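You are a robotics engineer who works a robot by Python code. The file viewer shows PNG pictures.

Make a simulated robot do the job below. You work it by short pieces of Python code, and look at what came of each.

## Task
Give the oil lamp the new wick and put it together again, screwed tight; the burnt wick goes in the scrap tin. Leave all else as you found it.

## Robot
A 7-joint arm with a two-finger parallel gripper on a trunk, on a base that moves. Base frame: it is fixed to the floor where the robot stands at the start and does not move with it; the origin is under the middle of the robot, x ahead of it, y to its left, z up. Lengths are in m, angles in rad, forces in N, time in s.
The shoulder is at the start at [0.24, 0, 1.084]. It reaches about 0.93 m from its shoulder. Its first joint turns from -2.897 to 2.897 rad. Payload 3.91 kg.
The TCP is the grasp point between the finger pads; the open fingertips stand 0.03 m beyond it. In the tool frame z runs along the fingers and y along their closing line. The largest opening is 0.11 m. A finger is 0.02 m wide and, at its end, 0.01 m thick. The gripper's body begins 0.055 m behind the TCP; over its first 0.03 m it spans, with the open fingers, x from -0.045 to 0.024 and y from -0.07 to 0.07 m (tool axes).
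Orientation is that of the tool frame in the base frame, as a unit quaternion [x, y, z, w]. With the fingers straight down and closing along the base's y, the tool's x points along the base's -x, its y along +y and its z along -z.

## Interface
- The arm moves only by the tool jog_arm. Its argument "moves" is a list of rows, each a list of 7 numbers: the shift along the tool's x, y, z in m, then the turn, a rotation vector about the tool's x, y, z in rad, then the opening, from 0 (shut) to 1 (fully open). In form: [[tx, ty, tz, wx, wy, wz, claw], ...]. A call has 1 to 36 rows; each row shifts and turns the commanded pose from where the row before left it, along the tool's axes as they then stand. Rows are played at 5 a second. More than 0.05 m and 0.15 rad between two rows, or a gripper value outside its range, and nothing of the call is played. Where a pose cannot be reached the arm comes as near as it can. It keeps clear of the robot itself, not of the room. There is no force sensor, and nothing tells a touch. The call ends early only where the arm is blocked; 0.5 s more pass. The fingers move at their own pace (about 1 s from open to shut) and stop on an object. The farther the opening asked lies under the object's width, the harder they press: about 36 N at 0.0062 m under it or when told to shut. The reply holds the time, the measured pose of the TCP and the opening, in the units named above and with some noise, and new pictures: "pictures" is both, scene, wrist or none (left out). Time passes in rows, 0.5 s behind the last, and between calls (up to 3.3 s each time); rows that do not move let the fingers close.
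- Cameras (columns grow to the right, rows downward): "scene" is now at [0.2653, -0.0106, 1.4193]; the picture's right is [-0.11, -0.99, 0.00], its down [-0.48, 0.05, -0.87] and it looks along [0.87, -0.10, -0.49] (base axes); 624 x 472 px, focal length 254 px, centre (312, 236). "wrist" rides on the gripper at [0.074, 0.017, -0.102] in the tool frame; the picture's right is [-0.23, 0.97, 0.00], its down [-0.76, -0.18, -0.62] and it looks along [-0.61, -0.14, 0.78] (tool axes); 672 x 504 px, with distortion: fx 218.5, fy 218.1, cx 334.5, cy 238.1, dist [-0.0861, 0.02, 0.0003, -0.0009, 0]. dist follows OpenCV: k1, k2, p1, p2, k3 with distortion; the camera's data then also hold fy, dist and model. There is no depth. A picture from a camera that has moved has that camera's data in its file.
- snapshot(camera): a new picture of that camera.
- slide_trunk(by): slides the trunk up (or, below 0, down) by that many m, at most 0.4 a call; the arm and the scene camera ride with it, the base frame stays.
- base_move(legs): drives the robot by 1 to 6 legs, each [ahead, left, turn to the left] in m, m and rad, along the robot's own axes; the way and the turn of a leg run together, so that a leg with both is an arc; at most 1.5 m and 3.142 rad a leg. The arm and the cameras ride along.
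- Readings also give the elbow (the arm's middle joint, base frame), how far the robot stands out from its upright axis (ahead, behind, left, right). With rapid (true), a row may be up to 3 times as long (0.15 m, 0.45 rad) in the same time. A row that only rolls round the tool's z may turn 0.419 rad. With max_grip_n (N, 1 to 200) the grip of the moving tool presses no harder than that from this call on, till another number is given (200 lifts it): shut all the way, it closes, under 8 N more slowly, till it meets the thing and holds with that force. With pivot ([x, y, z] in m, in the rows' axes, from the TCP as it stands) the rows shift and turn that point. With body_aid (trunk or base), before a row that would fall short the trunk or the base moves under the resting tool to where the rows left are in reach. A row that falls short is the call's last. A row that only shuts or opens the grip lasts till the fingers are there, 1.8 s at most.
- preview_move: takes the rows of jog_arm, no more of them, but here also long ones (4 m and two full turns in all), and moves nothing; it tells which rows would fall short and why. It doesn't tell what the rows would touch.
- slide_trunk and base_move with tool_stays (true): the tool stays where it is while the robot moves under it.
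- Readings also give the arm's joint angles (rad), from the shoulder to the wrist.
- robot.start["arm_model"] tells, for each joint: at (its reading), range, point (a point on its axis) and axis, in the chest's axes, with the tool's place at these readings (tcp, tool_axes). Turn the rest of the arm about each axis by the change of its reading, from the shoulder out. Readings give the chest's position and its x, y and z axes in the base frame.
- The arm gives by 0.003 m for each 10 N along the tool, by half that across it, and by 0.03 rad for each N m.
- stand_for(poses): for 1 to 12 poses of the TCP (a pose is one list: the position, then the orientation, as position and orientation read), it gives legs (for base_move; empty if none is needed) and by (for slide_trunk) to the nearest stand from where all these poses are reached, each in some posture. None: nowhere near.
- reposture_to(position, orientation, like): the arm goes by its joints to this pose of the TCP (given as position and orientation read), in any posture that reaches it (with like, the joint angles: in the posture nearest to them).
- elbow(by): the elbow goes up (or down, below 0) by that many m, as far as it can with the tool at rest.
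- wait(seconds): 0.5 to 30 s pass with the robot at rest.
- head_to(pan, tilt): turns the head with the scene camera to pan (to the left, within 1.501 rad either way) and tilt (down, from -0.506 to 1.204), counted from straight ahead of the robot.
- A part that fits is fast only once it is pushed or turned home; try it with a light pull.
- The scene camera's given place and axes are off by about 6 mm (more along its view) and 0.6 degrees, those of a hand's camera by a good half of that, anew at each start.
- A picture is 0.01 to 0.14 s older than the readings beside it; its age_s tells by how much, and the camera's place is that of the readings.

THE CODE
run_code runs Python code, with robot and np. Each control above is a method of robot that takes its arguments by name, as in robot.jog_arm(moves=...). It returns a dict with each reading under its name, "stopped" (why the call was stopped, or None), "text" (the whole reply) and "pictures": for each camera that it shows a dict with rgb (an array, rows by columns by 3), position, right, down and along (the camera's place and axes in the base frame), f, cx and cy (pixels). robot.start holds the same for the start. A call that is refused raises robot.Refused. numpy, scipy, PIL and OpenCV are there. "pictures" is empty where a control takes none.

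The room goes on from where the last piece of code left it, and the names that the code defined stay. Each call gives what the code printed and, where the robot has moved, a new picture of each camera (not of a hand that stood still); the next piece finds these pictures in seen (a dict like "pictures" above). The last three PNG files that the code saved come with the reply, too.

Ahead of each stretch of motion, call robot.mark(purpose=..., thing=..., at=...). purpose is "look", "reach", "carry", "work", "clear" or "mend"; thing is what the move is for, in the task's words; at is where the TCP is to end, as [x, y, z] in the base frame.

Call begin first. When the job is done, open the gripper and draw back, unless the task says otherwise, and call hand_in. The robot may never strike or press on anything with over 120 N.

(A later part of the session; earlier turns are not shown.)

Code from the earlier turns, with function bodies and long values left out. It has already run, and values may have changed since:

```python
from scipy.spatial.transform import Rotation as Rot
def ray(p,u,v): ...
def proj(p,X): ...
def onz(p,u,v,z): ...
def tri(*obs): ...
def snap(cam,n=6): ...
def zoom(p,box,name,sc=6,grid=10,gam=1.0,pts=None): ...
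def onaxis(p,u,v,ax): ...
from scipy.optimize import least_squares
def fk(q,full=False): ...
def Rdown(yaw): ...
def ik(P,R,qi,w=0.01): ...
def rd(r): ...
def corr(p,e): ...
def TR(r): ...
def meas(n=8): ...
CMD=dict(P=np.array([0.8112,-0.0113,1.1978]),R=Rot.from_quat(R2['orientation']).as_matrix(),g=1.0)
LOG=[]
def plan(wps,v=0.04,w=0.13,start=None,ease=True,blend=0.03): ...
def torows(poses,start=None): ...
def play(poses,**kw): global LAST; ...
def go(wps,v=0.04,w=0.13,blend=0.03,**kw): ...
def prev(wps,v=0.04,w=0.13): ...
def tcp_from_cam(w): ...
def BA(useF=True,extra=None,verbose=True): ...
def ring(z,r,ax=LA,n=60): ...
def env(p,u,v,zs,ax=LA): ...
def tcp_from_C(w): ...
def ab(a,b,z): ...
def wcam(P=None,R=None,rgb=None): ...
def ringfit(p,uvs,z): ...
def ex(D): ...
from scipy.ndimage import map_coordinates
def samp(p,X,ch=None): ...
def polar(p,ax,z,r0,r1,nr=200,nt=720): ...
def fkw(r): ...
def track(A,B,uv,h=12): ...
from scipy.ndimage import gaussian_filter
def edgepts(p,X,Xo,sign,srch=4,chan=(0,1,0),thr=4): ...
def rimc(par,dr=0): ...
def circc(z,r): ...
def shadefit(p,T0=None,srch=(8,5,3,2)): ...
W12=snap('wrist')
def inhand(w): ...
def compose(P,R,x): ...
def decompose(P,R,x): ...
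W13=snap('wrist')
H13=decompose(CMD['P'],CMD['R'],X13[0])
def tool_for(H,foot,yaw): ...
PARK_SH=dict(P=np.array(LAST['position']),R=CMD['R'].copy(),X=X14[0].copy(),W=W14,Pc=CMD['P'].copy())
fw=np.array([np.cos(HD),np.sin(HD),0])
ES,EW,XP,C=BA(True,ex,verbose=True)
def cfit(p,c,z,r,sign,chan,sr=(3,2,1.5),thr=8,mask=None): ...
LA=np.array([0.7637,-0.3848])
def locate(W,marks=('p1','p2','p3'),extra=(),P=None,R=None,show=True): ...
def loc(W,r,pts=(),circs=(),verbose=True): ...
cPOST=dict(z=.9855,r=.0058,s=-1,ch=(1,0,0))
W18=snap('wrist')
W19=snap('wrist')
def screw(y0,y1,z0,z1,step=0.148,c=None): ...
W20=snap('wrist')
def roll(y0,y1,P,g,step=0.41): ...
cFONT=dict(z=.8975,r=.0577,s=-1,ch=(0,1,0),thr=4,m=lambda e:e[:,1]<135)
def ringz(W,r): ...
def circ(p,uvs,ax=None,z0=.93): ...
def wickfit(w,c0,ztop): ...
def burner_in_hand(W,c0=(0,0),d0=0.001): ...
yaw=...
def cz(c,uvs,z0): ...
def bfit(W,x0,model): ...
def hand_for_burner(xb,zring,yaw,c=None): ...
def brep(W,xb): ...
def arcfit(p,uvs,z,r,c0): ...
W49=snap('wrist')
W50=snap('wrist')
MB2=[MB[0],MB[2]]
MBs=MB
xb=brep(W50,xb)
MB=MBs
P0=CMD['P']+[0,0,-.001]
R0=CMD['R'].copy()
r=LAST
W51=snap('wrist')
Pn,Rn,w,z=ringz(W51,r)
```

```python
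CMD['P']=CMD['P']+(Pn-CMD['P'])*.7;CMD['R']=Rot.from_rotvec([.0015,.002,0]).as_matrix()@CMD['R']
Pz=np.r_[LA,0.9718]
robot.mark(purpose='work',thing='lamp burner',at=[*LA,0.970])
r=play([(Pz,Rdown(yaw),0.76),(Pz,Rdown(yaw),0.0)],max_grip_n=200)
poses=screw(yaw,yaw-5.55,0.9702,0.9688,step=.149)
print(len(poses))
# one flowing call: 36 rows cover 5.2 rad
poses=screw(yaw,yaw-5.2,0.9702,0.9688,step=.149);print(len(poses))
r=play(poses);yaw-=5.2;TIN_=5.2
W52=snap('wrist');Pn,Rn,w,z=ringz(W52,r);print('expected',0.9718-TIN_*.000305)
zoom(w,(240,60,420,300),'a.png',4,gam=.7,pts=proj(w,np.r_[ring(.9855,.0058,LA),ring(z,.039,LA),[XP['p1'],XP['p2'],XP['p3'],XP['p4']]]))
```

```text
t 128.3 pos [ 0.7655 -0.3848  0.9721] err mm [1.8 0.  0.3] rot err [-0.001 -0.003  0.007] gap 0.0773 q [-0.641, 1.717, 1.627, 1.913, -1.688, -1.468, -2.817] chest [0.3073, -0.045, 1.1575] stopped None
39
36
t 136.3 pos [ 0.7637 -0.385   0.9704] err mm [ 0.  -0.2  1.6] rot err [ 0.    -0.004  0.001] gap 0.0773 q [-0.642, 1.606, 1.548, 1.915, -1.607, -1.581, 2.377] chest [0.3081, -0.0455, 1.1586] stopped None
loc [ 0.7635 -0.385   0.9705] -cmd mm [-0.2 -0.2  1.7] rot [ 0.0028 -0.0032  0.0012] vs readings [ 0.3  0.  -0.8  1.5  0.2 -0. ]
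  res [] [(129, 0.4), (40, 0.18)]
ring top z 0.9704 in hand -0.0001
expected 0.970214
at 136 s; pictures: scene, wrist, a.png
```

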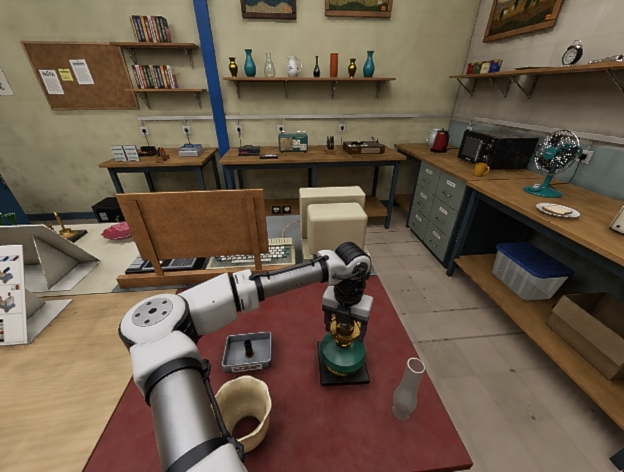

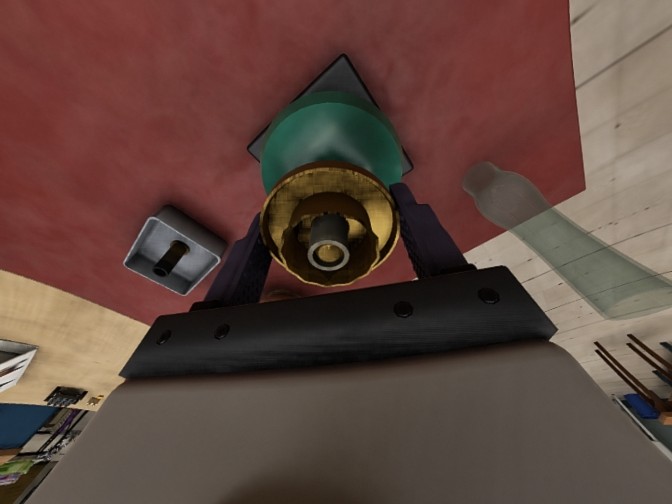

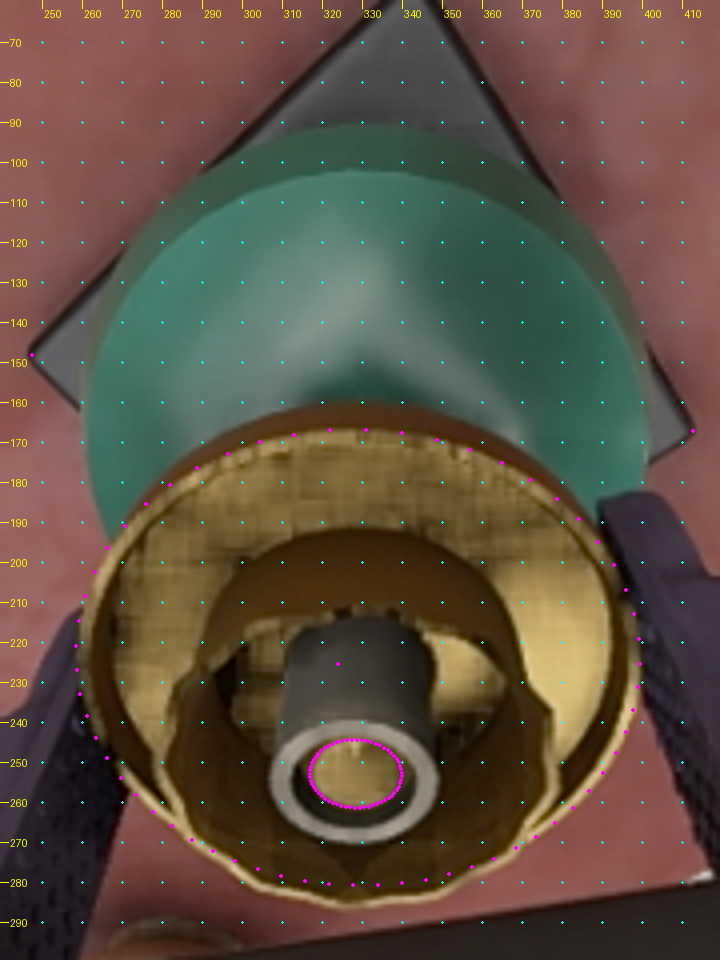

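```python
poses=screw(yaw,yaw-0.46,0.9688,0.9690);yaw-=0.46;TIN_+=.46
Pz=np.r_[LA,0.9700]
y2=yaw+5.68
poses+=[(Pz,Rdown(yaw),0),(Pz,Rdown(yaw),0.86)]+roll(yaw,y2,Pz,0.86)
t=robot.preview_move(moves=torows(poses))['text'];print(t,len(poses))
if 'every row is in reach' in t:
    robot.mark(purpose='work',thing='lamp burner',at=Pz.tolist())
    r=play(poses);yaw=y2
    W53=snap('wrist');Pn,Rn,w,z=ringz(W53,r)
    if np.linalg.norm((Pn-CMD['P'])[:2])<0.002 and abs(Rot.from_matrix(Rn@CMD['R'].T).magnitude())<.02:
        CMD['P']=CMD['P']+(Pn-CMD['P'])*.6
        robot.mark(purpose='work',thing='lamp burner',at=[*LA,0.9685])
        r=play([(Pz,Rdown(yaw),0.76),(Pz,Rdown(yaw),0.0)]+screw(yaw,yaw-4.85,0.9692,0.9678,step=.149));yaw-=4.85;TIN_+=4.85
        W54=snap('wrist');Pn,Rn,w,z=ringz(W54,r);print(TIN_,'expected',0.9718-TIN_*.000305)
        zoom(w,(240,50,420,300),'a.png',4,gam=.7,pts=proj(w,np.r_[ring(.9855,.0058,LA),ring(z,.039,LA),[XP['p1'],XP['p2'],XP['p3'],XP['p4']]]))
```

```text
every row is in reach 22
t 142.2 pos [ 0.7639 -0.3836  0.9728] err mm [0.2 1.2 2.8] rot err [-0.002 -0.004  0.005] gap 0.0942 q [-0.641, 1.74, 1.639, 1.913, -1.703, -1.45, -2.833] chest [0.308, -0.0454, 1.1584] stopped None
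loc [ 0.7642 -0.3845  0.9725] -cmd mm [0.5 0.3 2.5] rot [ 0.0005 -0.0043  0.0052] vs readings [-0.2 -0.5 -0.8  0.7  0.2  0. ]
  res [] [(104, 0.18), (42, 0.17)]
ring top z 0.9702 in hand -0.0023
t 150.1 pos [ 0.7638 -0.3839  0.9687] err mm [0.1 0.9 0.9] rot err [ 0.003 -0.005  0.001] gap 0.0782 q [-0.641, 1.628, 1.559, 1.913, -1.625, -1.564, 2.007] chest [0.3068, -0.0459, 1.1538] stopped None
loc [ 0.764  -0.3852  0.9688] -cmd mm [ 0.3 -0.4  1. ] rot [ 0.0019 -0.0039  0.0016] vs readings [ 0.6  0.2  0.   0.1 -0.7 -0. ]
  res [] [(100, 0.22), (39, 0.17)]
ring top z 0.9689 in hand 0.0001
10.51 expected 0.96859445
at 150 s; pictures: scene, wrist, a.png
```

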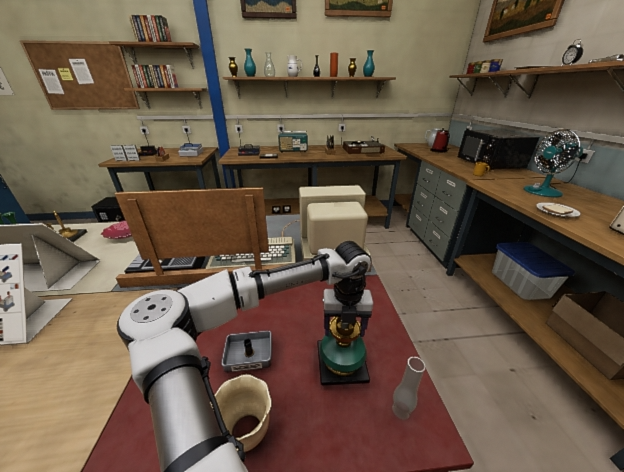

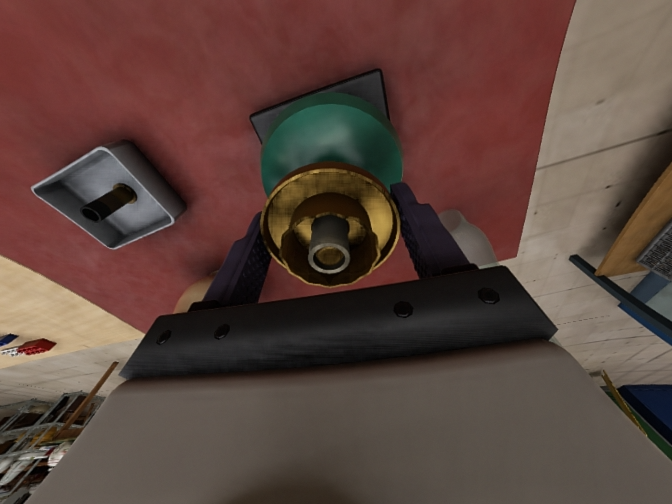

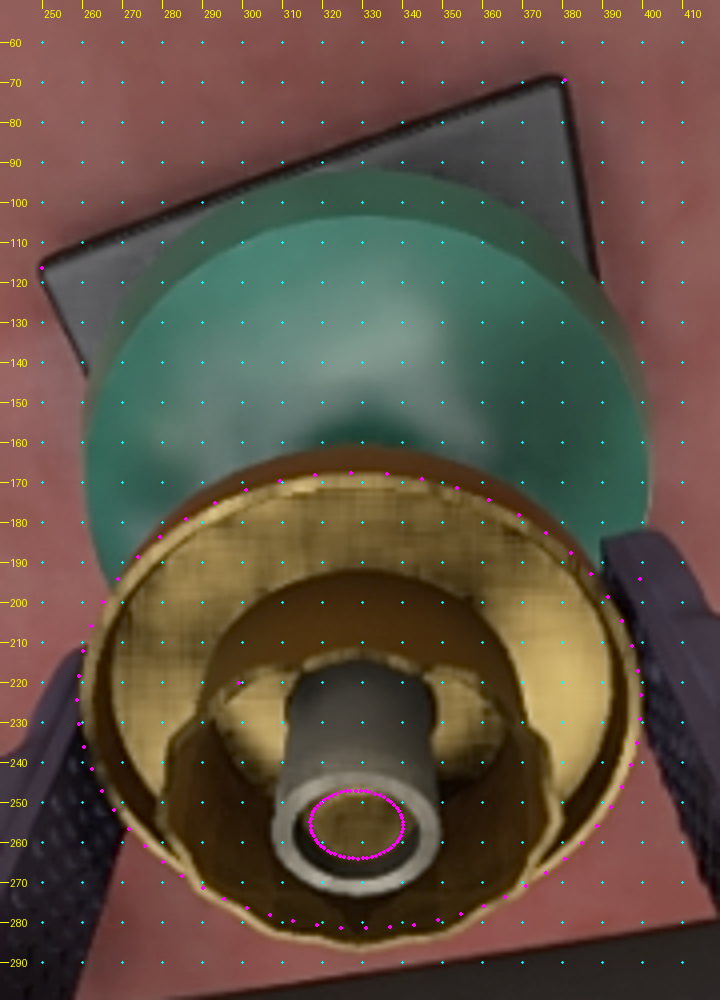

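```python
def crownphase(W):
    c=inhand(W);h=burner_in_hand(W)[0]
    X=circc(h[2]-.0165,.0256)+[*h[:2],0];Xo=circc(h[2]-.0165,.0276)+[*h[:2],0]
    g=c['rgb'].astype(float)[...,1];out=[]
    ths=np.linspace(np.radians(110),np.radians(275),200);rr=np.linspace(.0225,.029,60)
    for t in ths:
        P=np.c_[h[0]+rr*np.cos(t),h[1]+rr*np.sin(t),np.full(60,h[2]-.0165)];uv=proj(c,P)
        p=map_coordinates(g,[uv[:,1],uv[:,0]],order=1);out.append(rr[np.argmax(gaussian_filter(p,2))])
    out=np.array(out);A=np.c_[np.cos(12*ths),np.sin(12*ths),np.ones(200),np.cos(ths),np.sin(ths),np.cos(2*ths),np.sin(2*ths)]
    s=least_squares(lambda k:A@k-out,np.linalg.lstsq(A,out,rcond=None)[0],loss='soft_l1',f_scale=1e-4).x
    return round(float(np.arctan2(s[1],s[0])/12),3),round(float(np.hypot(s[0],s[1])*1e3),2)
print([crownphase(W) for W in (W18,W19,W20)],[crownphase(W) for W in (W51,W52)],[crownphase(W) for W in (W53,W54)])
def tighten(da,zc=0.9678):
    global yaw,TIN_,Pn,Rn,w,z,WL
    r=play(screw(yaw,yaw-da,CMD['P'][2],zc,step=.149));yaw-=da;TIN_+=da
    WL=snap('wrist');Pn,Rn,w,z=ringz(WL,r);print('turned',TIN_,'crown',crownphase(WL))
    zoom(w,(240,50,420,300),'a.png',4,gam=.7,pts=proj(w,np.r_[ring(.9855,.0058,LA),ring(z,.039,LA),[XP['p1'],XP['p2'],XP['p3'],XP['p4']]]))
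    return Rot.from_matrix(Rn@CMD['R'].T).as_rotvec()[2],crownphase(WL)[0]
c0=crownphase(W54)[0]
lag,c1=tighten(0.43)
if lag<0.012 and abs(c1-c0)<.02: lag,c1=tighten(0.43)
```

```text
[(-0.097, 0.51), (-0.103, 0.49), (-0.105, 0.5)] [(-0.224, 0.47), (-0.202, 0.4)] [(0.234, 0.43), (0.236, 0.37)]
t 151.3 pos [ 0.7637 -0.3839  0.9685] err mm [0.  0.9 0.7] rot err [-0.    -0.004  0.001] gap 0.0782 q [-0.642, 1.611, 1.552, 1.915, -1.609, -1.574, 2.436] chest [0.3065, -0.045, 1.1573] stopped None
loc [ 0.7641 -0.3851  0.9685] -cmd mm [ 0.4 -0.3  0.7] rot [-0.0007 -0.0041  0.0023] vs readings [ 0.8 -0.6 -0.7 -0.1  0.4 -0. ]
  res [] [(98, 0.29), (39, 0.13)]
ring top z 0.9685 in hand 0.0
turned 10.94 crown (0.241, 0.47)
t 152.9 pos [ 0.7637 -0.384   0.9684] err mm [0.  0.8 0.6] rot err [-0.002 -0.006  0.006] gap 0.0782 q [-0.642, 1.592, 1.546, 1.915, -1.593, -1.585, 2.864] chest [0.3077, -0.0468, 1.1589] stopped None
loc [ 0.7639 -0.3853  0.9686] -cmd mm [ 0.2 -0.5  0.8] rot [-0.0018 -0.0039  0.0045] vs readings [ 0.1 -0.3 -0.2  0.3  0.5  0. ]
  res [] [(94, 0.45), (40, 0.14)]
ring top z 0.9685 in hand -0.0002
turned 11.37 crown (0.242, 0.48)
at 153 s; pictures: scene, wrist, a.png
```

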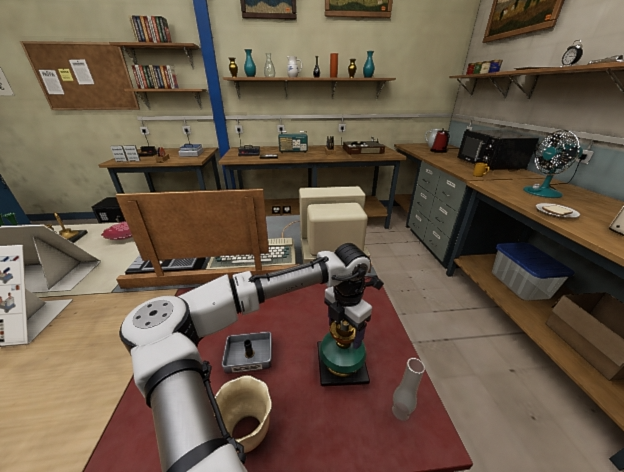

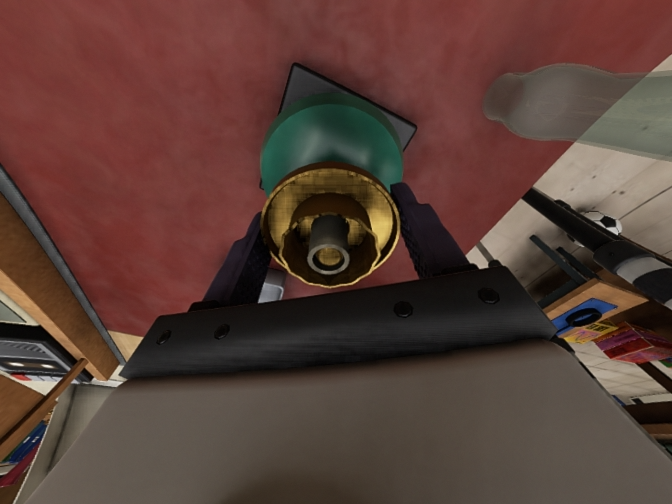

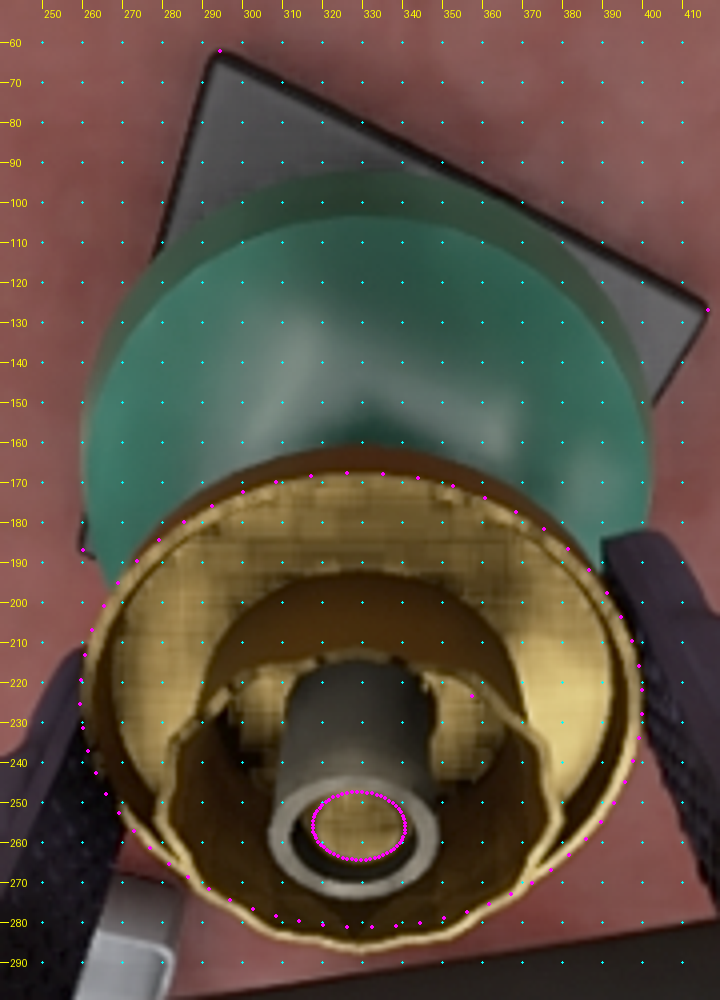

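```python
Pz=np.r_[LA,0.9678]
y2=yaw+4.9
poses=[(Pz,Rdown(yaw),0.86)]+roll(yaw,y2,Pz,0.86)
robot.mark(purpose='work',thing='lamp burner',at=Pz.tolist())
r=play(poses);yaw=y2
W55=snap('wrist');Pn,Rn,w,z=ringz(W55,r)
if np.linalg.norm((Pn-CMD['P'])[:2])<0.002:
    CMD['P']=CMD['P']+(Pn-CMD['P'])*.6;CMD['R']=Rot.from_rotvec(Rot.from_matrix(Rn@CMD['R'].T).as_rotvec()*[.6,.6,0]).as_matrix()@CMD['R']
    Pz=np.r_[LA,0.9683]
    r=play([(Pz,Rdown(yaw),0.76),(Pz,Rdown(yaw),0.0)])
    c0=crownphase(W55)[0];print(c0)
    for i in range(4):
        lag,c1=tighten(0.44,0.9677)
        dc=(c1-c0+np.pi/12)%(np.pi/6)-np.pi/12
        print('lag',lag,'slip',dc)
        if lag>0.014 or abs(dc)>.03: break
```

```text
t 157.2 pos [ 0.7627 -0.385   0.9694] err mm [-1.  -0.2  1.6] rot err [-0.006 -0.003  0.007] gap 0.0944 q [-0.642, 1.667, 1.604, 1.915, -1.648, -1.503, -2.032] chest [0.308, -0.0461, 1.1608] stopped None
loc [ 0.7632 -0.3851  0.9693] -cmd mm [-0.5 -0.3  1.5] rot [-0.0033 -0.0033  0.0053] vs readings [ 0.1 -0.2 -0.2  0.8 -0.5 -0. ]
  res [] [(132, 0.2), (40, 0.19)]
ring top z 0.9683 in hand -0.001
t 158.6 pos [ 0.7627 -0.3849  0.9693] err mm [-1.  -0.1  1. ] rot err [-0.002  0.002  0.007] gap 0.0772 q [-0.641, 1.665, 1.604, 1.909, -1.651, -1.508, -2.028] chest [0.3079, -0.0461, 1.1608] stopped None
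-0.088
t 159.8 pos [ 0.7627 -0.3849  0.9691] err mm [-1.  -0.1  1.4] rot err [0.    0.002 0.006] gap 0.0772 q [-0.641, 1.665, 1.59, 1.909, -1.656, -1.52, -1.59] chest [0.3078, -0.0446, 1.1552] stopped None
loc [ 0.7632 -0.3848  0.9691] -cmd mm [-0.5 -0.   1.4] rot [0.0001 0.0013 0.0061] vs readings [-0.2 -0.3  0.2  0.3 -0.4 -0. ]
  res [] [(96, 0.19), (40, 0.14)]
ring top z 0.9682 in hand -0.0008
turned 11.809999999999999 crown (-0.091, 0.5)
lag 0.006078115729941102 slip -0.0030000000000000027
t 160.8 pos [ 0.7627 -0.3849  0.969 ] err mm [-1.  -0.1  1.3] rot err [0.    0.002 0.011] gap 0.0772 q [-0.642, 1.648, 1.583, 1.909, -1.641, -1.532, -1.155] chest [0.3063, -0.0444, 1.1579] stopped None
loc [ 0.7631 -0.3847  0.9689] -cmd mm [-0.6  0.1  1.2] rot [0.0005 0.0008 0.0106] vs readings [ 0.2 -0.6 -0.1  0.  -0.8 -0. ]
  res [] [(96, 0.34), (40, 0.18)]
ring top z 0.968 in hand -0.0009
turned 12.249999999999998 crown (-0.088, 0.49)
lag 0.01062733787283012 slip 0.0
t 162.0 pos [ 0.7634 -0.3846  0.9681] err mm [-0.3  0.2  0.4] rot err [0.005 0.004 0.048] gap 0.0778 q [-0.642, 1.63, 1.58, 1.909, -1.627, -1.545, -0.752] chest [0.3064, -0.0458, 1.1615] stopped None
loc [ 0.7634 -0.3846  0.9687] -cmd mm [-0.3  0.2  1. ] rot [0.0033 0.0023 0.0481] vs readings [-0.2 -0.6  0.4 -0.  -0.7 -0. ]
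  res [] [(86, 0.26), (40, 0.17)]
ring top z 0.968 in hand -0.0006
turned 12.689999999999998 crown (-0.116, 0.49)
lag 0.048066937376703305 slip -0.028000000000000025
at 162 s; pictures: scene, wrist, a.png
```

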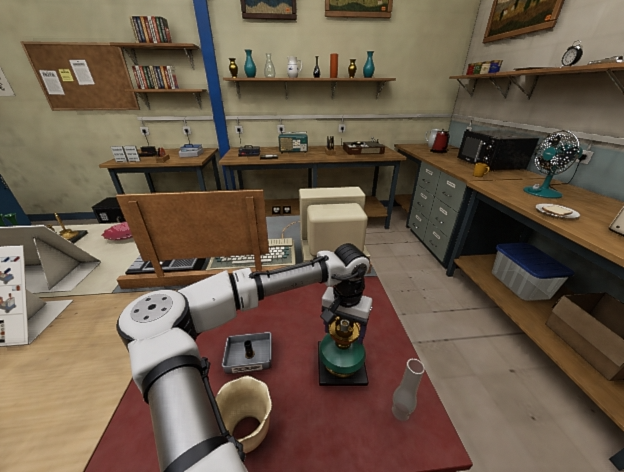

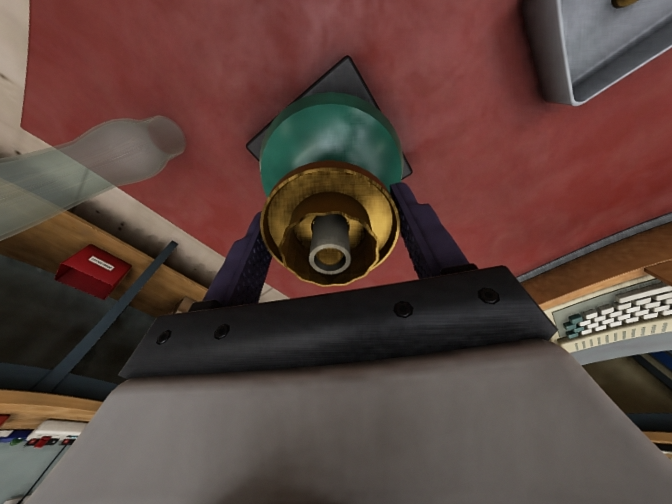

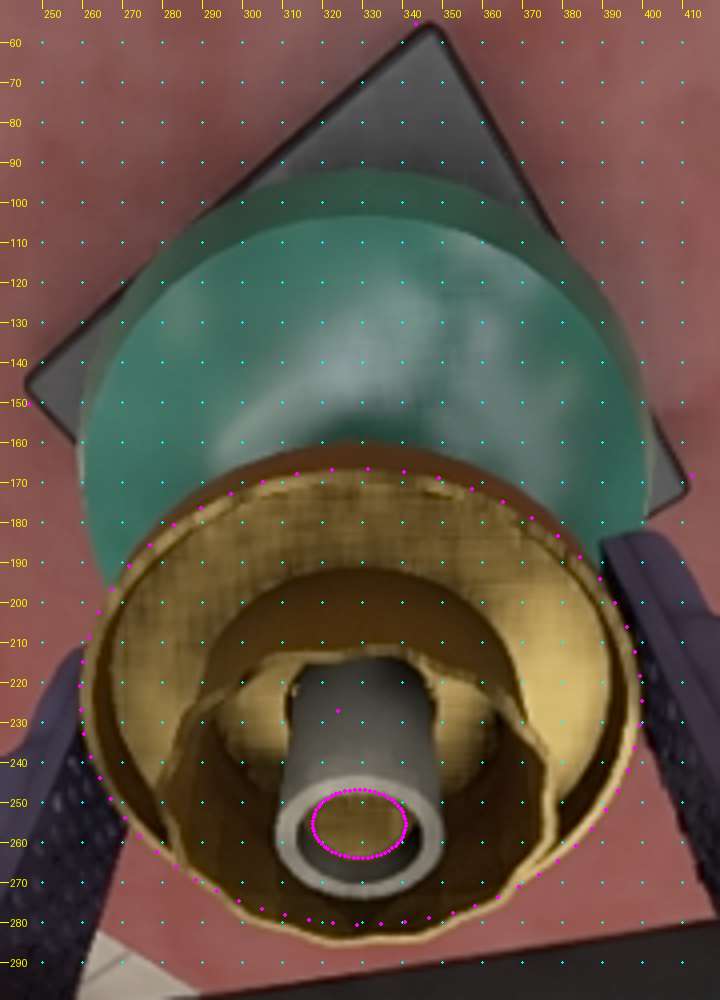

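```python
P0=CMD['P'].copy()
robot.mark(purpose='clear',thing='lamp burner',at=[*LA,1.04])
poses=[(P0,Rdown(yaw+.025),0),(P0,Rdown(yaw+.025),0.88)]
poses+=plan([(np.r_[LA,1.02],Rdown(yaw+.025),.88),(np.r_[LA,1.04],Rdown(yaw+.05),.8)],v=[.02,.012],start=dict(P=P0,R=Rdown(yaw+.025),g=.88))
r=play(poses);yaw+=.05
W56=snap('wrist');S56=snap('scene')
Pn,Rn=loc(W56,r,[],[]);w=wcam(Pn,Rn,W56['rgb'])
print('ring',cfit(w,LA,.968,.039,-1,(0,1,0),sr=(5,2,1.5)),'font',cfit(w,LA,.8975,.0577,-1,(0,1,0),sr=(4,2,1.5),thr=4,mask=lambda e:e[:,1]<125))
zoom(w,(250,50,420,240),'a.png',6,gam=.7,pts=proj(w,np.r_[ring(.9855,.0058,LA),ring(.968,.039,LA),[XP['p1'],XP['p2'],XP['p3'],XP['p4']]]))
zoom(S56,(305,290,385,395),'b.png',9,gam=.6,pts=proj(corr(S56,ES),[XP['p1'],XP['p2'],XP['p3']]))
```

```text
t 164.4 pos [ 0.7642 -0.3859  1.041 ] err mm [ 0.5 -1.1  1. ] rot err [-0.002  0.001  0.003] gap 0.0876 q [-0.639, 1.719, 1.454, 1.881, -1.749, -1.635, -0.749] chest [0.3067, -0.0447, 1.1592] stopped None
loc [ 0.7639 -0.385   1.0412] -cmd mm [ 0.2 -0.2  1.2] rot [-0.0012  0.0003  0.0036] vs readings [0. 0. 0. 0. 0. 0.]
  res [] []
ring (array([ 0.7643352 , -0.38401604,  0.03896982]), np.float64(0.08925638416339303), np.int64(144)) font (array([ 0.76403225, -0.38361509,  0.05740468]), np.float64(0.09736149101230064), np.int64(48))
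at 164 s; pictures: scene, wrist, a.png, b.png
```

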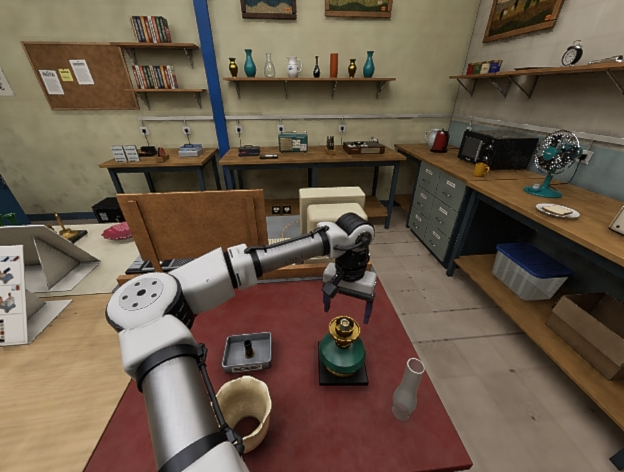

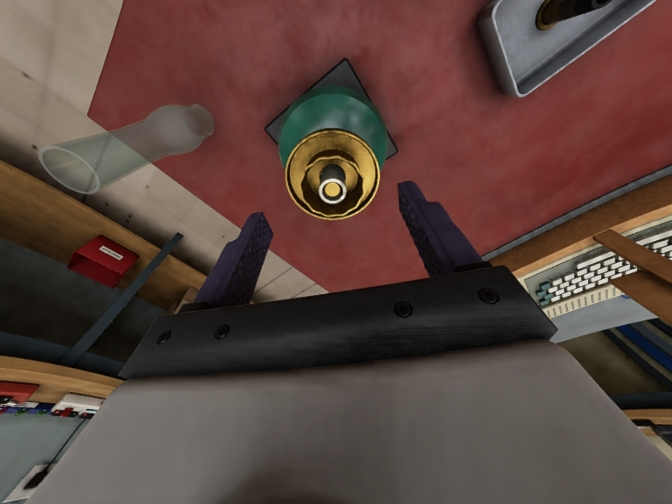

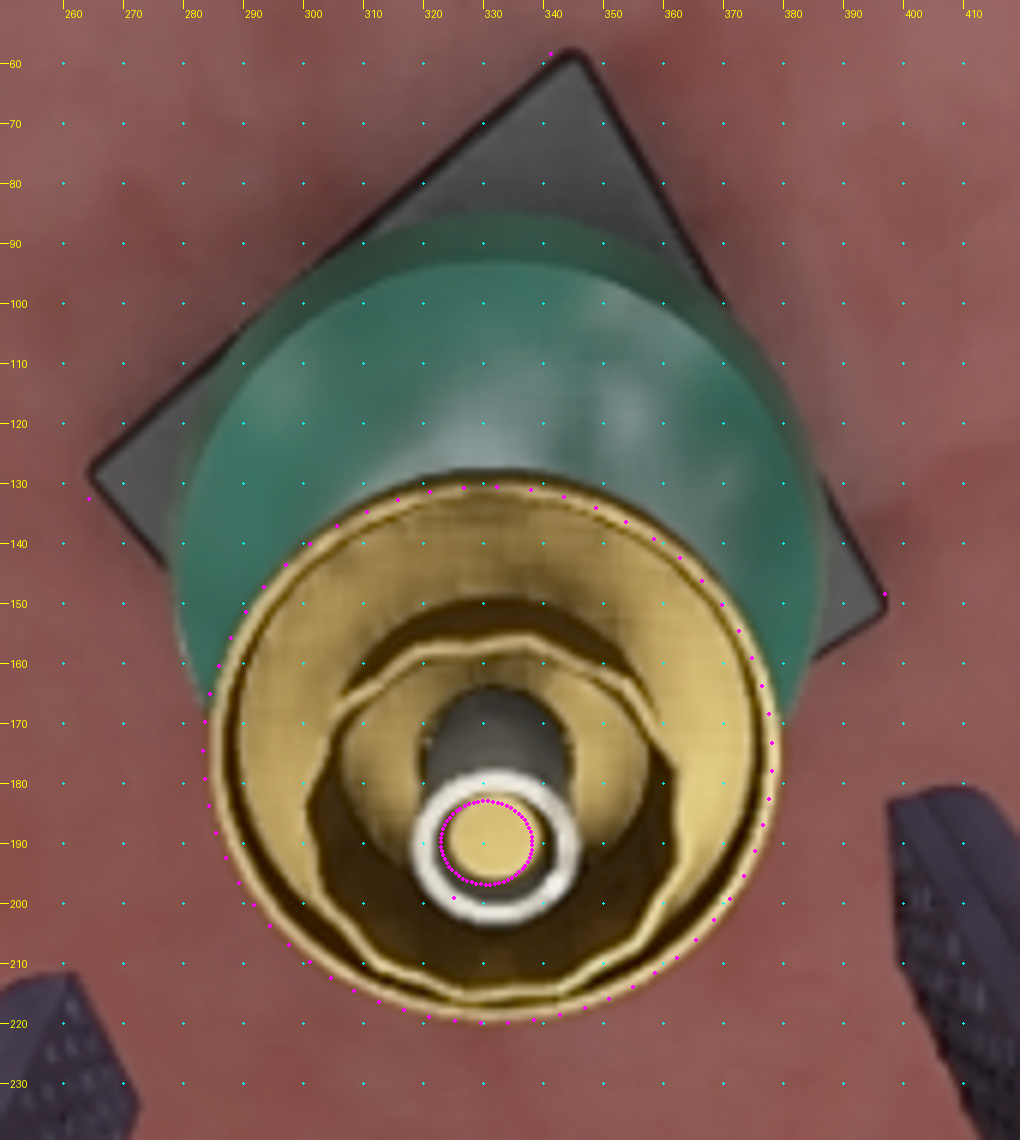

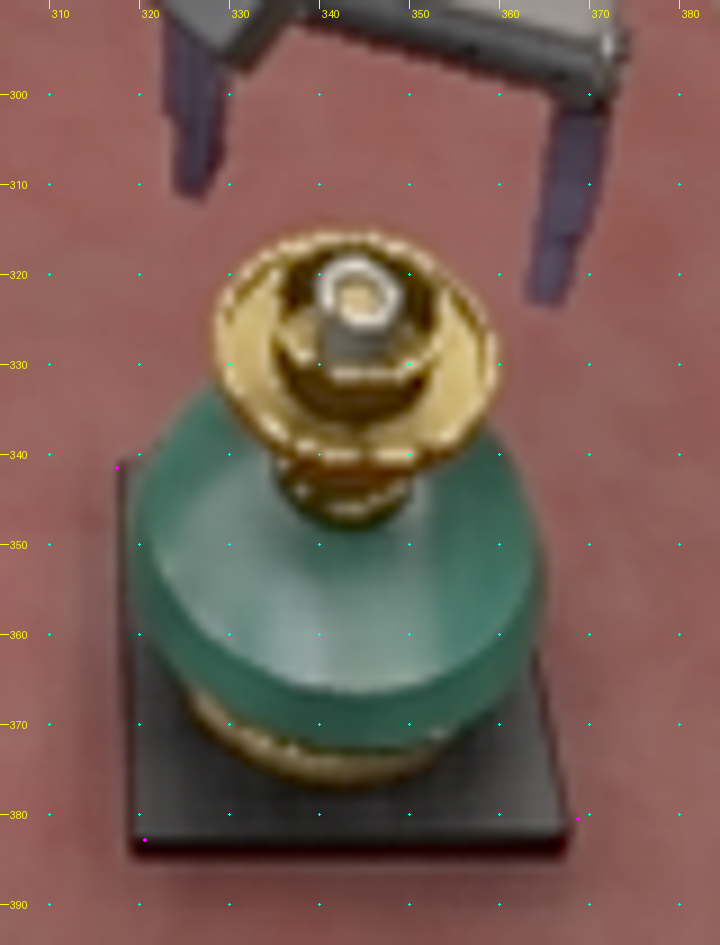

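```python
LAo=LA.copy();LA=np.array([0.7640,-0.3843])
Rz=Rot.from_euler('z',-0.047).as_matrix()
for k in ['p1','p2','p3','p4']: XP[k+'o']=XP[k].copy();XP[k]=Rz@(XP[k]-np.r_[LAo,0])+np.r_[LA,0]
print(proj(w,[XP['p1'],XP['p2'],XP['p3']]).round(1))
# redo the hand-to-shade pose with the present calibration
c=inhand(W13);H13n=shadefit(c,H13)[0];print(H13.round(4),H13n.round(4))
Pg,Rg=tool_for(H13n,PARK_SH['X'][:3],PARK_SH['X'][5])
hov=Pg+[0,0,.075]+fw*.004
P0=CMD['P'].copy()
wps=[(P0*.6+hov*.4+[0,0,.02],Rg,.5),(hov+[0,0,.02]+fw*.008,Rg,.36),(hov,Rg,.36)]
vs=[.035,.035,.01]
t=robot.preview_move(moves=torows(plan(wps+[(Pg,Rg,.3)],vs+[.015])))['text'];print(t,Pg)
if 'every row is in reach' in t:
    robot.mark(purpose='reach',thing='lamp shade',at=Pg.tolist())
    r=go(wps,vs);print(r['text'])
    W57=snap('wrist');Pn,Rn=loc(W57,r,[],[]);w=wcam(Pn,Rn,W57['rgb'])
    X57=shadefit(w,PARK_SH['X']);print(X57[0].round(4),X57[1:])
```

```text
[[264.5 129. ]
 [345.6  58.9]
 [396.5 151.4]]
[-1.7000e-03  4.2900e-02  8.5300e-02 -1.1463e+00 -2.8571e+00 -1.5400e-01] [-2.2000e-03  4.2700e-02  8.5700e-02 -1.1452e+00 -2.8577e+00 -1.5540e-01]
every row is in reach [ 0.68584692 -0.13436578  0.90090714]
t 166.9 pos [ 0.6873 -0.1375  0.9766] err mm [-2.3 -1.7  0.7] rot err [-0.003 -0.004  0.003] gap 0.0404 q [-1.41, 1.656, 1.524, 2.553, -1.555, -1.585, -0.717] chest [0.3078, -0.0452, 1.162] stopped None
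time_s: 166.9
position: [0.6873, -0.1375, 0.9766]
orientation: [0.393, 0.918, 0.049, 0.033]
finger_gap: 0.0404
joint angles: [-1.41, 1.656, 1.524, 2.553, -1.555, -1.585, -0.717]
elbow: [0.6149, 0.2079, 1.1921]
joints allow a turn about the tool's z of: [3.665, -2.269]
trunk travel left (down, up): [-0.674, 0.009]
robot x, y, heading: [0.1744, 0.011, -0.379]
stands out: [0.57, 0.34, 0.414, 0.34]
chest position: [0.3078, -0.0452, 1.162]
chest axes: [[0.929, -0.3701, 0.0001], [0.3701, 0.929, 0.0], [-0.0001, 0.0001, 1.0]]
head pan, tilt: [-0.112, 0.508]
loc [ 0.6875 -0.1368  0.9771] -cmd mm [-2.1 -1.   1.2] rot [-0.0029 -0.0044  0.0045] vs readings [0. 0. 0. 0. 0. 0.]
  res [] []
[ 0.727  -0.1012  0.8209  0.0014  0.0009 -0.0505] (np.float64(0.10023800561666205), np.int64(132))
at 167 s; pictures: scene, wrist
```

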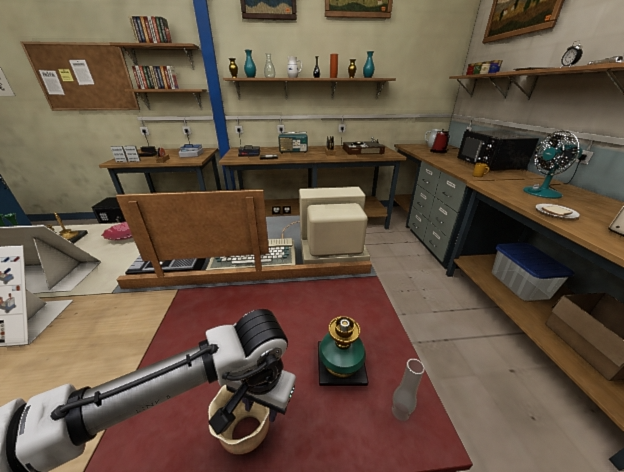

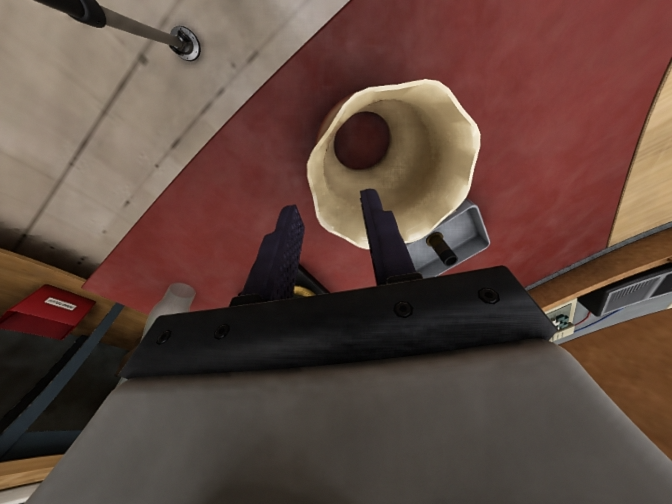

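```python
CMD['P']=CMD['P']+(Pn-CMD['P'])*.5;CMD['R']=Rot.from_rotvec(Rot.from_matrix(Rn@CMD['R'].T).as_rotvec()*.6).as_matrix()@CMD['R']
Pg,Rg=tool_for(H13n,X57[0][:3],X57[0][5])
wps=[(Pg+[0,0,.035]+fw*.002,Rg,.34),(Pg,Rg,.28)]
t=robot.preview_move(moves=torows(plan(wps,.016)))['text'];print(t)
if 'every row is in reach' in t:
    r=go(wps,.016)
    W58=snap('wrist');c=inhand(W58);H58=shadefit(c,H13n);print(H58[0].round(4),H58[1:])
    Pn,Rn=loc(W58,r,[],[]);X58=compose(Pn,Rn,H58[0]);Pg2,Rg2=tool_for(H13n,X58[:3],X58[5]);print('shift needed (tool, mm)',(Rn.T@(Pg2-Pn)*1e3).round(1),Rot.from_matrix(Rg2@Rn.T).as_rotvec().round(4))
```

```text
every row is in reach
t 168.9 pos [ 0.6837 -0.1348  0.9013] err mm [-2.8 -0.3  0.2] rot err [0.001 0.005 0.006] gap 0.0354 q [-1.401, 1.578, 1.782, 2.545, -1.307, -1.511, -0.733] chest [0.3065, -0.0449, 1.1607] stopped None
[-0.005   0.0436  0.0859 -1.1398 -2.8647 -0.1558] (np.float64(0.114460039897192), np.int64(70))
loc [ 0.6835 -0.134   0.9012] -cmd mm [-3.   0.5  0.2] rot [0.0007 0.0056 0.0058] vs readings [0. 0. 0. 0. 0. 0.]
  res [] []
shift needed (tool, mm) [-2.1  0.6  0.4] [-0.0007 -0.0056 -0.0052]
at 169 s; pictures: scene, wrist
```

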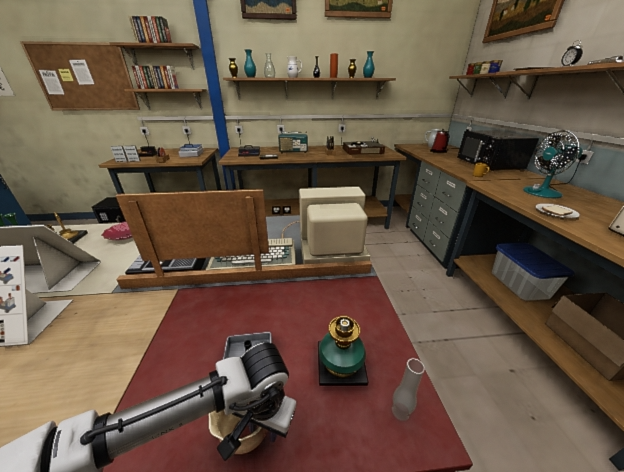

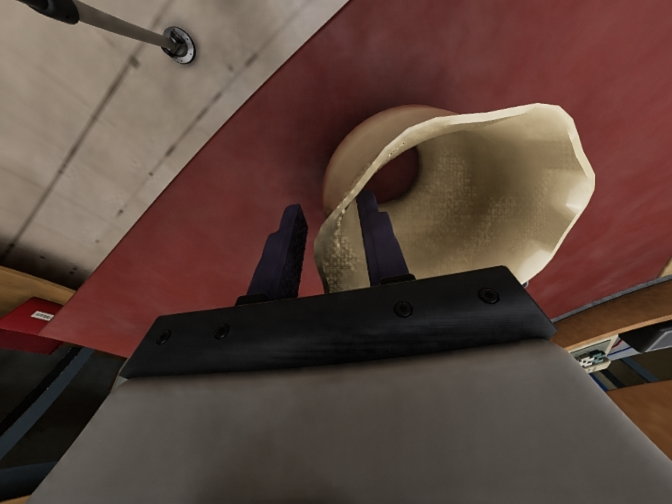

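```python
CMD['P']=Pn.copy();CMD['R']=Rot.from_rotvec(Rot.from_matrix(Rn@CMD['R'].T).as_rotvec()*.6).as_matrix()@CMD['R']
r=play([(Pg2,Rg2,0.22),(Pg2,Rg2,0.0)],max_grip_n=15)
W59=snap('wrist');H59=shadefit(inhand(W59),H13n);print(H59[0].round(4),H59[1:])
if abs(r['finger_gap']-.009)<.002:
    Ph,Rh=tool_for(H59[0],np.r_[LA,0.975],-0.03)
    P0=CMD['P'].copy()
    wps=[(P0+[0,0,.02]+fw*.001,None,0),(P0+[0,0,.10]+fw*.012,None,0),(np.r_[P0[:2]*.65+Ph[:2]*.35,1.09],Rh,0),(np.r_[P0[:2]*.08+Ph[:2]*.92,1.10],Rh,0),(Ph+[0,0,.035],Rh,0),(Ph,Rh,0)]
    vs=[.012,.03,.035,.035,.015,.008]
    t=robot.preview_move(moves=torows(plan(wps,vs)))['text'];print(t)
    if 'every row is in reach' in t:
        robot.mark(purpose='carry',thing='lamp shade',at=(Ph-[0,0,.015]).tolist())
        r=go(wps,vs,max_grip_n=20)
        W60=snap('wrist');S60=snap('scene');H60=shadefit(inhand(W60),H59[0]);print(H60[0].round(4),H60[1:])
        Pn,Rn=loc(W60,r,[],[]);w=wcam(Pn,Rn,W60['rgb'])
        zoom(w,(270,40,450,230),'a.png',6,gam=.7,pts=proj(w,np.r_[ring(.9855,.0058,LA),ring(.8975,.0577,LA),[XP['p1'],XP['p2']]]))
```

```text
t 171.2 pos [ 0.6876 -0.1346  0.9006] err mm [ 2.1  0.5 -0.4] rot err [-0.004 -0.001  0.005] gap 0.0089 q [-1.401, 1.576, 1.782, 2.539, -1.299, -1.508, -0.73] chest [0.3066, -0.0449, 1.1607] stopped None
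[-1.9000e-03  4.2600e-02  8.5800e-02 -1.1314e+00 -2.8599e+00 -1.5410e-01] (np.float64(0.10064504543956262), np.int64(75))
every row is in reach
t 175.6 pos [ 0.7261 -0.42    1.0553] err mm [ 1.6 -1.3  0. ] rot err [-0.003 -0.004  0.002] gap 0.0088 q [-0.504, 1.864, 1.517, 1.897, -1.782, -1.609, -0.99] chest [0.3071, -0.0452, 1.1596] stopped None
[-2.0000e-03  4.2600e-02  8.5900e-02 -1.1286e+00 -2.8604e+00 -1.5290e-01] (np.float64(0.12754362188401655), np.int64(73))
loc [ 0.7265 -0.4203  1.0557] -cmd mm [ 1.9 -1.6  0.4] rot [-0.003  -0.0028 -0.0002] vs readings [0. 0. 0. 0. 0. 0.]
  res [] []
at 176 s; pictures: scene, wrist, a.png
```

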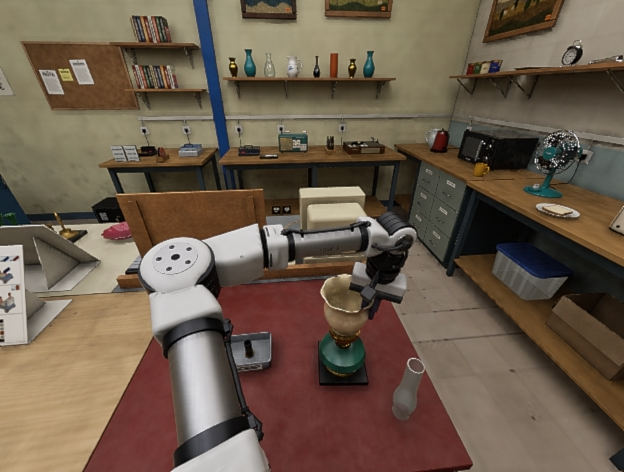

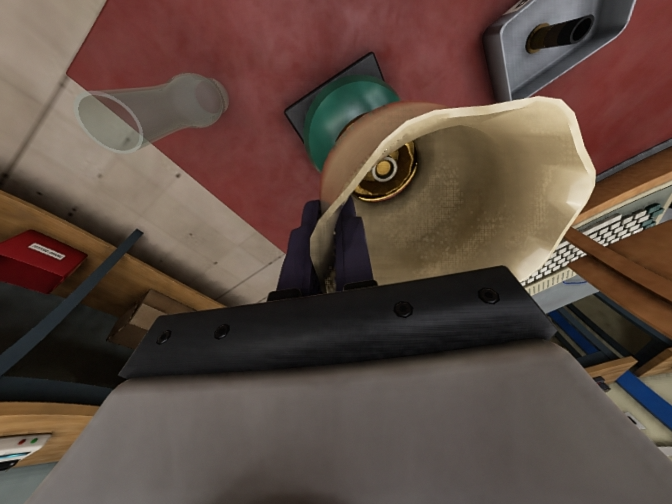

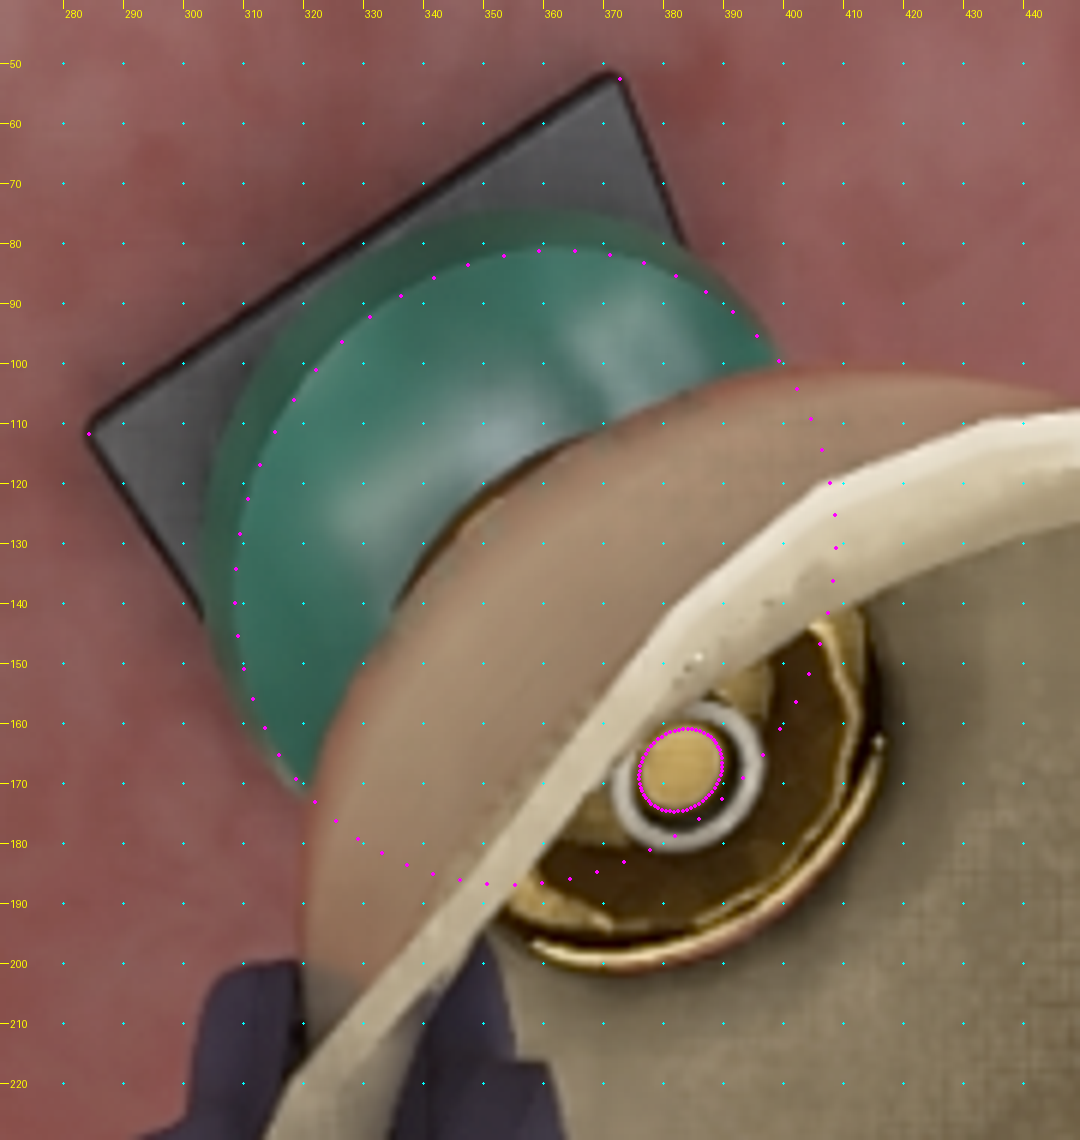

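```python
cF2=dict(cFONT,m=lambda e:(e[:,1]<160)&(e[:,0]+e[:,1]*.8<470)&((e[:,0]<325)|(e[:,1]<100)))
def shrep(W,r,H):
    Pn,Rn=loc(W,r,[],[cPOST,cF2]);X=compose(Pn,Rn,H);print('shade foot vs axis mm',((X[:2]-LA)*1e3).round(1),'z',X[2].round(4),'rot',X[3:].round(4));return Pn,Rn,X
Pn,Rn,X=shrep(W60,LAST,H60[0]);w=wcam(Pn,Rn,W60['rgb'])
print('bottom opening',cfit(w,X[:2],X[2]+.0036,.0325,1,(0,0,1),sr=(3,2,1.5),thr=3,mask=lambda e:(e[:,0]+e[:,1]>555)))
# the same measure while it still sat in the gallery at the start
LAn=LA;LA=LAo;H12n=shadefit(inhand(W12),H13n)[0]
r12=[r for c,r in LOG if abs(r['time_s']-23.9)<.06][0];_=shrep(W12,r12,H12n);LA=LAn
```

```text
loc [ 0.7266 -0.4207  1.0554] -cmd mm [ 2.1 -2.   0.1] rot [-0.0024 -0.0036 -0.0002] vs readings [ 0.1 -0.3 -0.3  0.6 -0.8 -0. ]
  res [] [(144, 0.17), (59, 0.21)]
shade foot vs axis mm [ 2.4 -2.2] z 0.9751 rot [-0.0013 -0.0034 -0.032 ]
bottom opening (array([ 0.76868831, -0.38610586,  0.03124122]), np.float64(0.4655984511774036), np.int64(51))
loc [ 0.7253 -0.4202  1.0399] -cmd mm [  0.8  -1.5 -15.4] rot [ 0.0126  0.0146 -0.0356] vs readings [ 0.4  0.5  0.3  1.  -0.3  0. ]
  res [] [(144, 0.08), (50, 0.18)]
shade foot vs axis mm [ 1.1 -1.4] z 0.9597 rot [ 0.0086  0.011  -0.0497]
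at 176 s; pictures: none, as the robot has not moved
```

```python
P0=CMD['P']+[-.0019,.0017,0]
r=go([(P0+[0,0,-.003],None,0),(P0+[0,0,-.0085],None,0)],v=.003)
W61=snap('wrist');H61=shadefit(inhand(W61),H60[0]);print(H61[0].round(4));Pn,Rn,X=shrep(W61,r,H61[0])
d=X[:2]-LA-[.0004,-.0005]
if np.linalg.norm(d)<.002:
    P0=CMD['P']-np.r_[d*.7,0]
    r=go([(P0+[0,0,-.001],None,0),(np.r_[P0[:2],P0[2]-(X[2]-0.957)],None,0)],v=[.002,.003])
    W62=snap('wrist');S62=snap('scene');H62=shadefit(inhand(W62),H60[0]);print(H62[0].round(4));Pn,Rn,X=shrep(W62,r,H62[0])
```

```text
t 176.9 pos [ 0.7242 -0.4173  1.0443] err mm [ 1.6 -0.3 -2.5] rot err [-0.002 -0.002  0.   ] gap 0.0088 q [-0.51, 1.852, 1.529, 1.918, -1.766, -1.599, -1.002] chest [0.3071, -0.0452, 1.1596] stopped None
[-2.0000e-03  4.2600e-02  8.5900e-02 -1.1292e+00 -2.8606e+00 -1.5270e-01]
loc [ 0.7241 -0.4182  1.0452] -cmd mm [ 1.5 -1.1 -1.5] rot [-0.0018 -0.0031 -0.0007] vs readings [-0.3 -1.1 -0.5  0.4 -0.9 -0.1]
  res [] [(135, 0.27), (52, 0.23)]
shade foot vs axis mm [-0.1  0.4] z 0.965 rot [-0.0007 -0.0033 -0.0321]
t 177.9 pos [ 0.7237 -0.4173  1.0407] err mm [0.7 0.3 1.9] rot err [ 0.001 -0.001 -0.002] gap 0.0088 q [-0.506, 1.843, 1.539, 1.92, -1.754, -1.595, -1.005] chest [0.3068, -0.045, 1.1597] stopped None
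[-2.0000e-03  4.2700e-02  8.5900e-02 -1.1284e+00 -2.8613e+00 -1.5230e-01]
loc [ 0.7241 -0.4185  1.0399] -cmd mm [ 1.1 -0.9  1.1] rot [ 0.0008 -0.0042 -0.0022] vs readings [ 0.3 -1.1 -0.7  0.1 -0.9 -0.1]
  res [] [(104, 0.26), (50, 0.19)]
shade foot vs axis mm [0.1 0.2] z 0.9598 rot [ 0.0019 -0.0047 -0.0343]
at 178 s; pictures: scene, wrist
```

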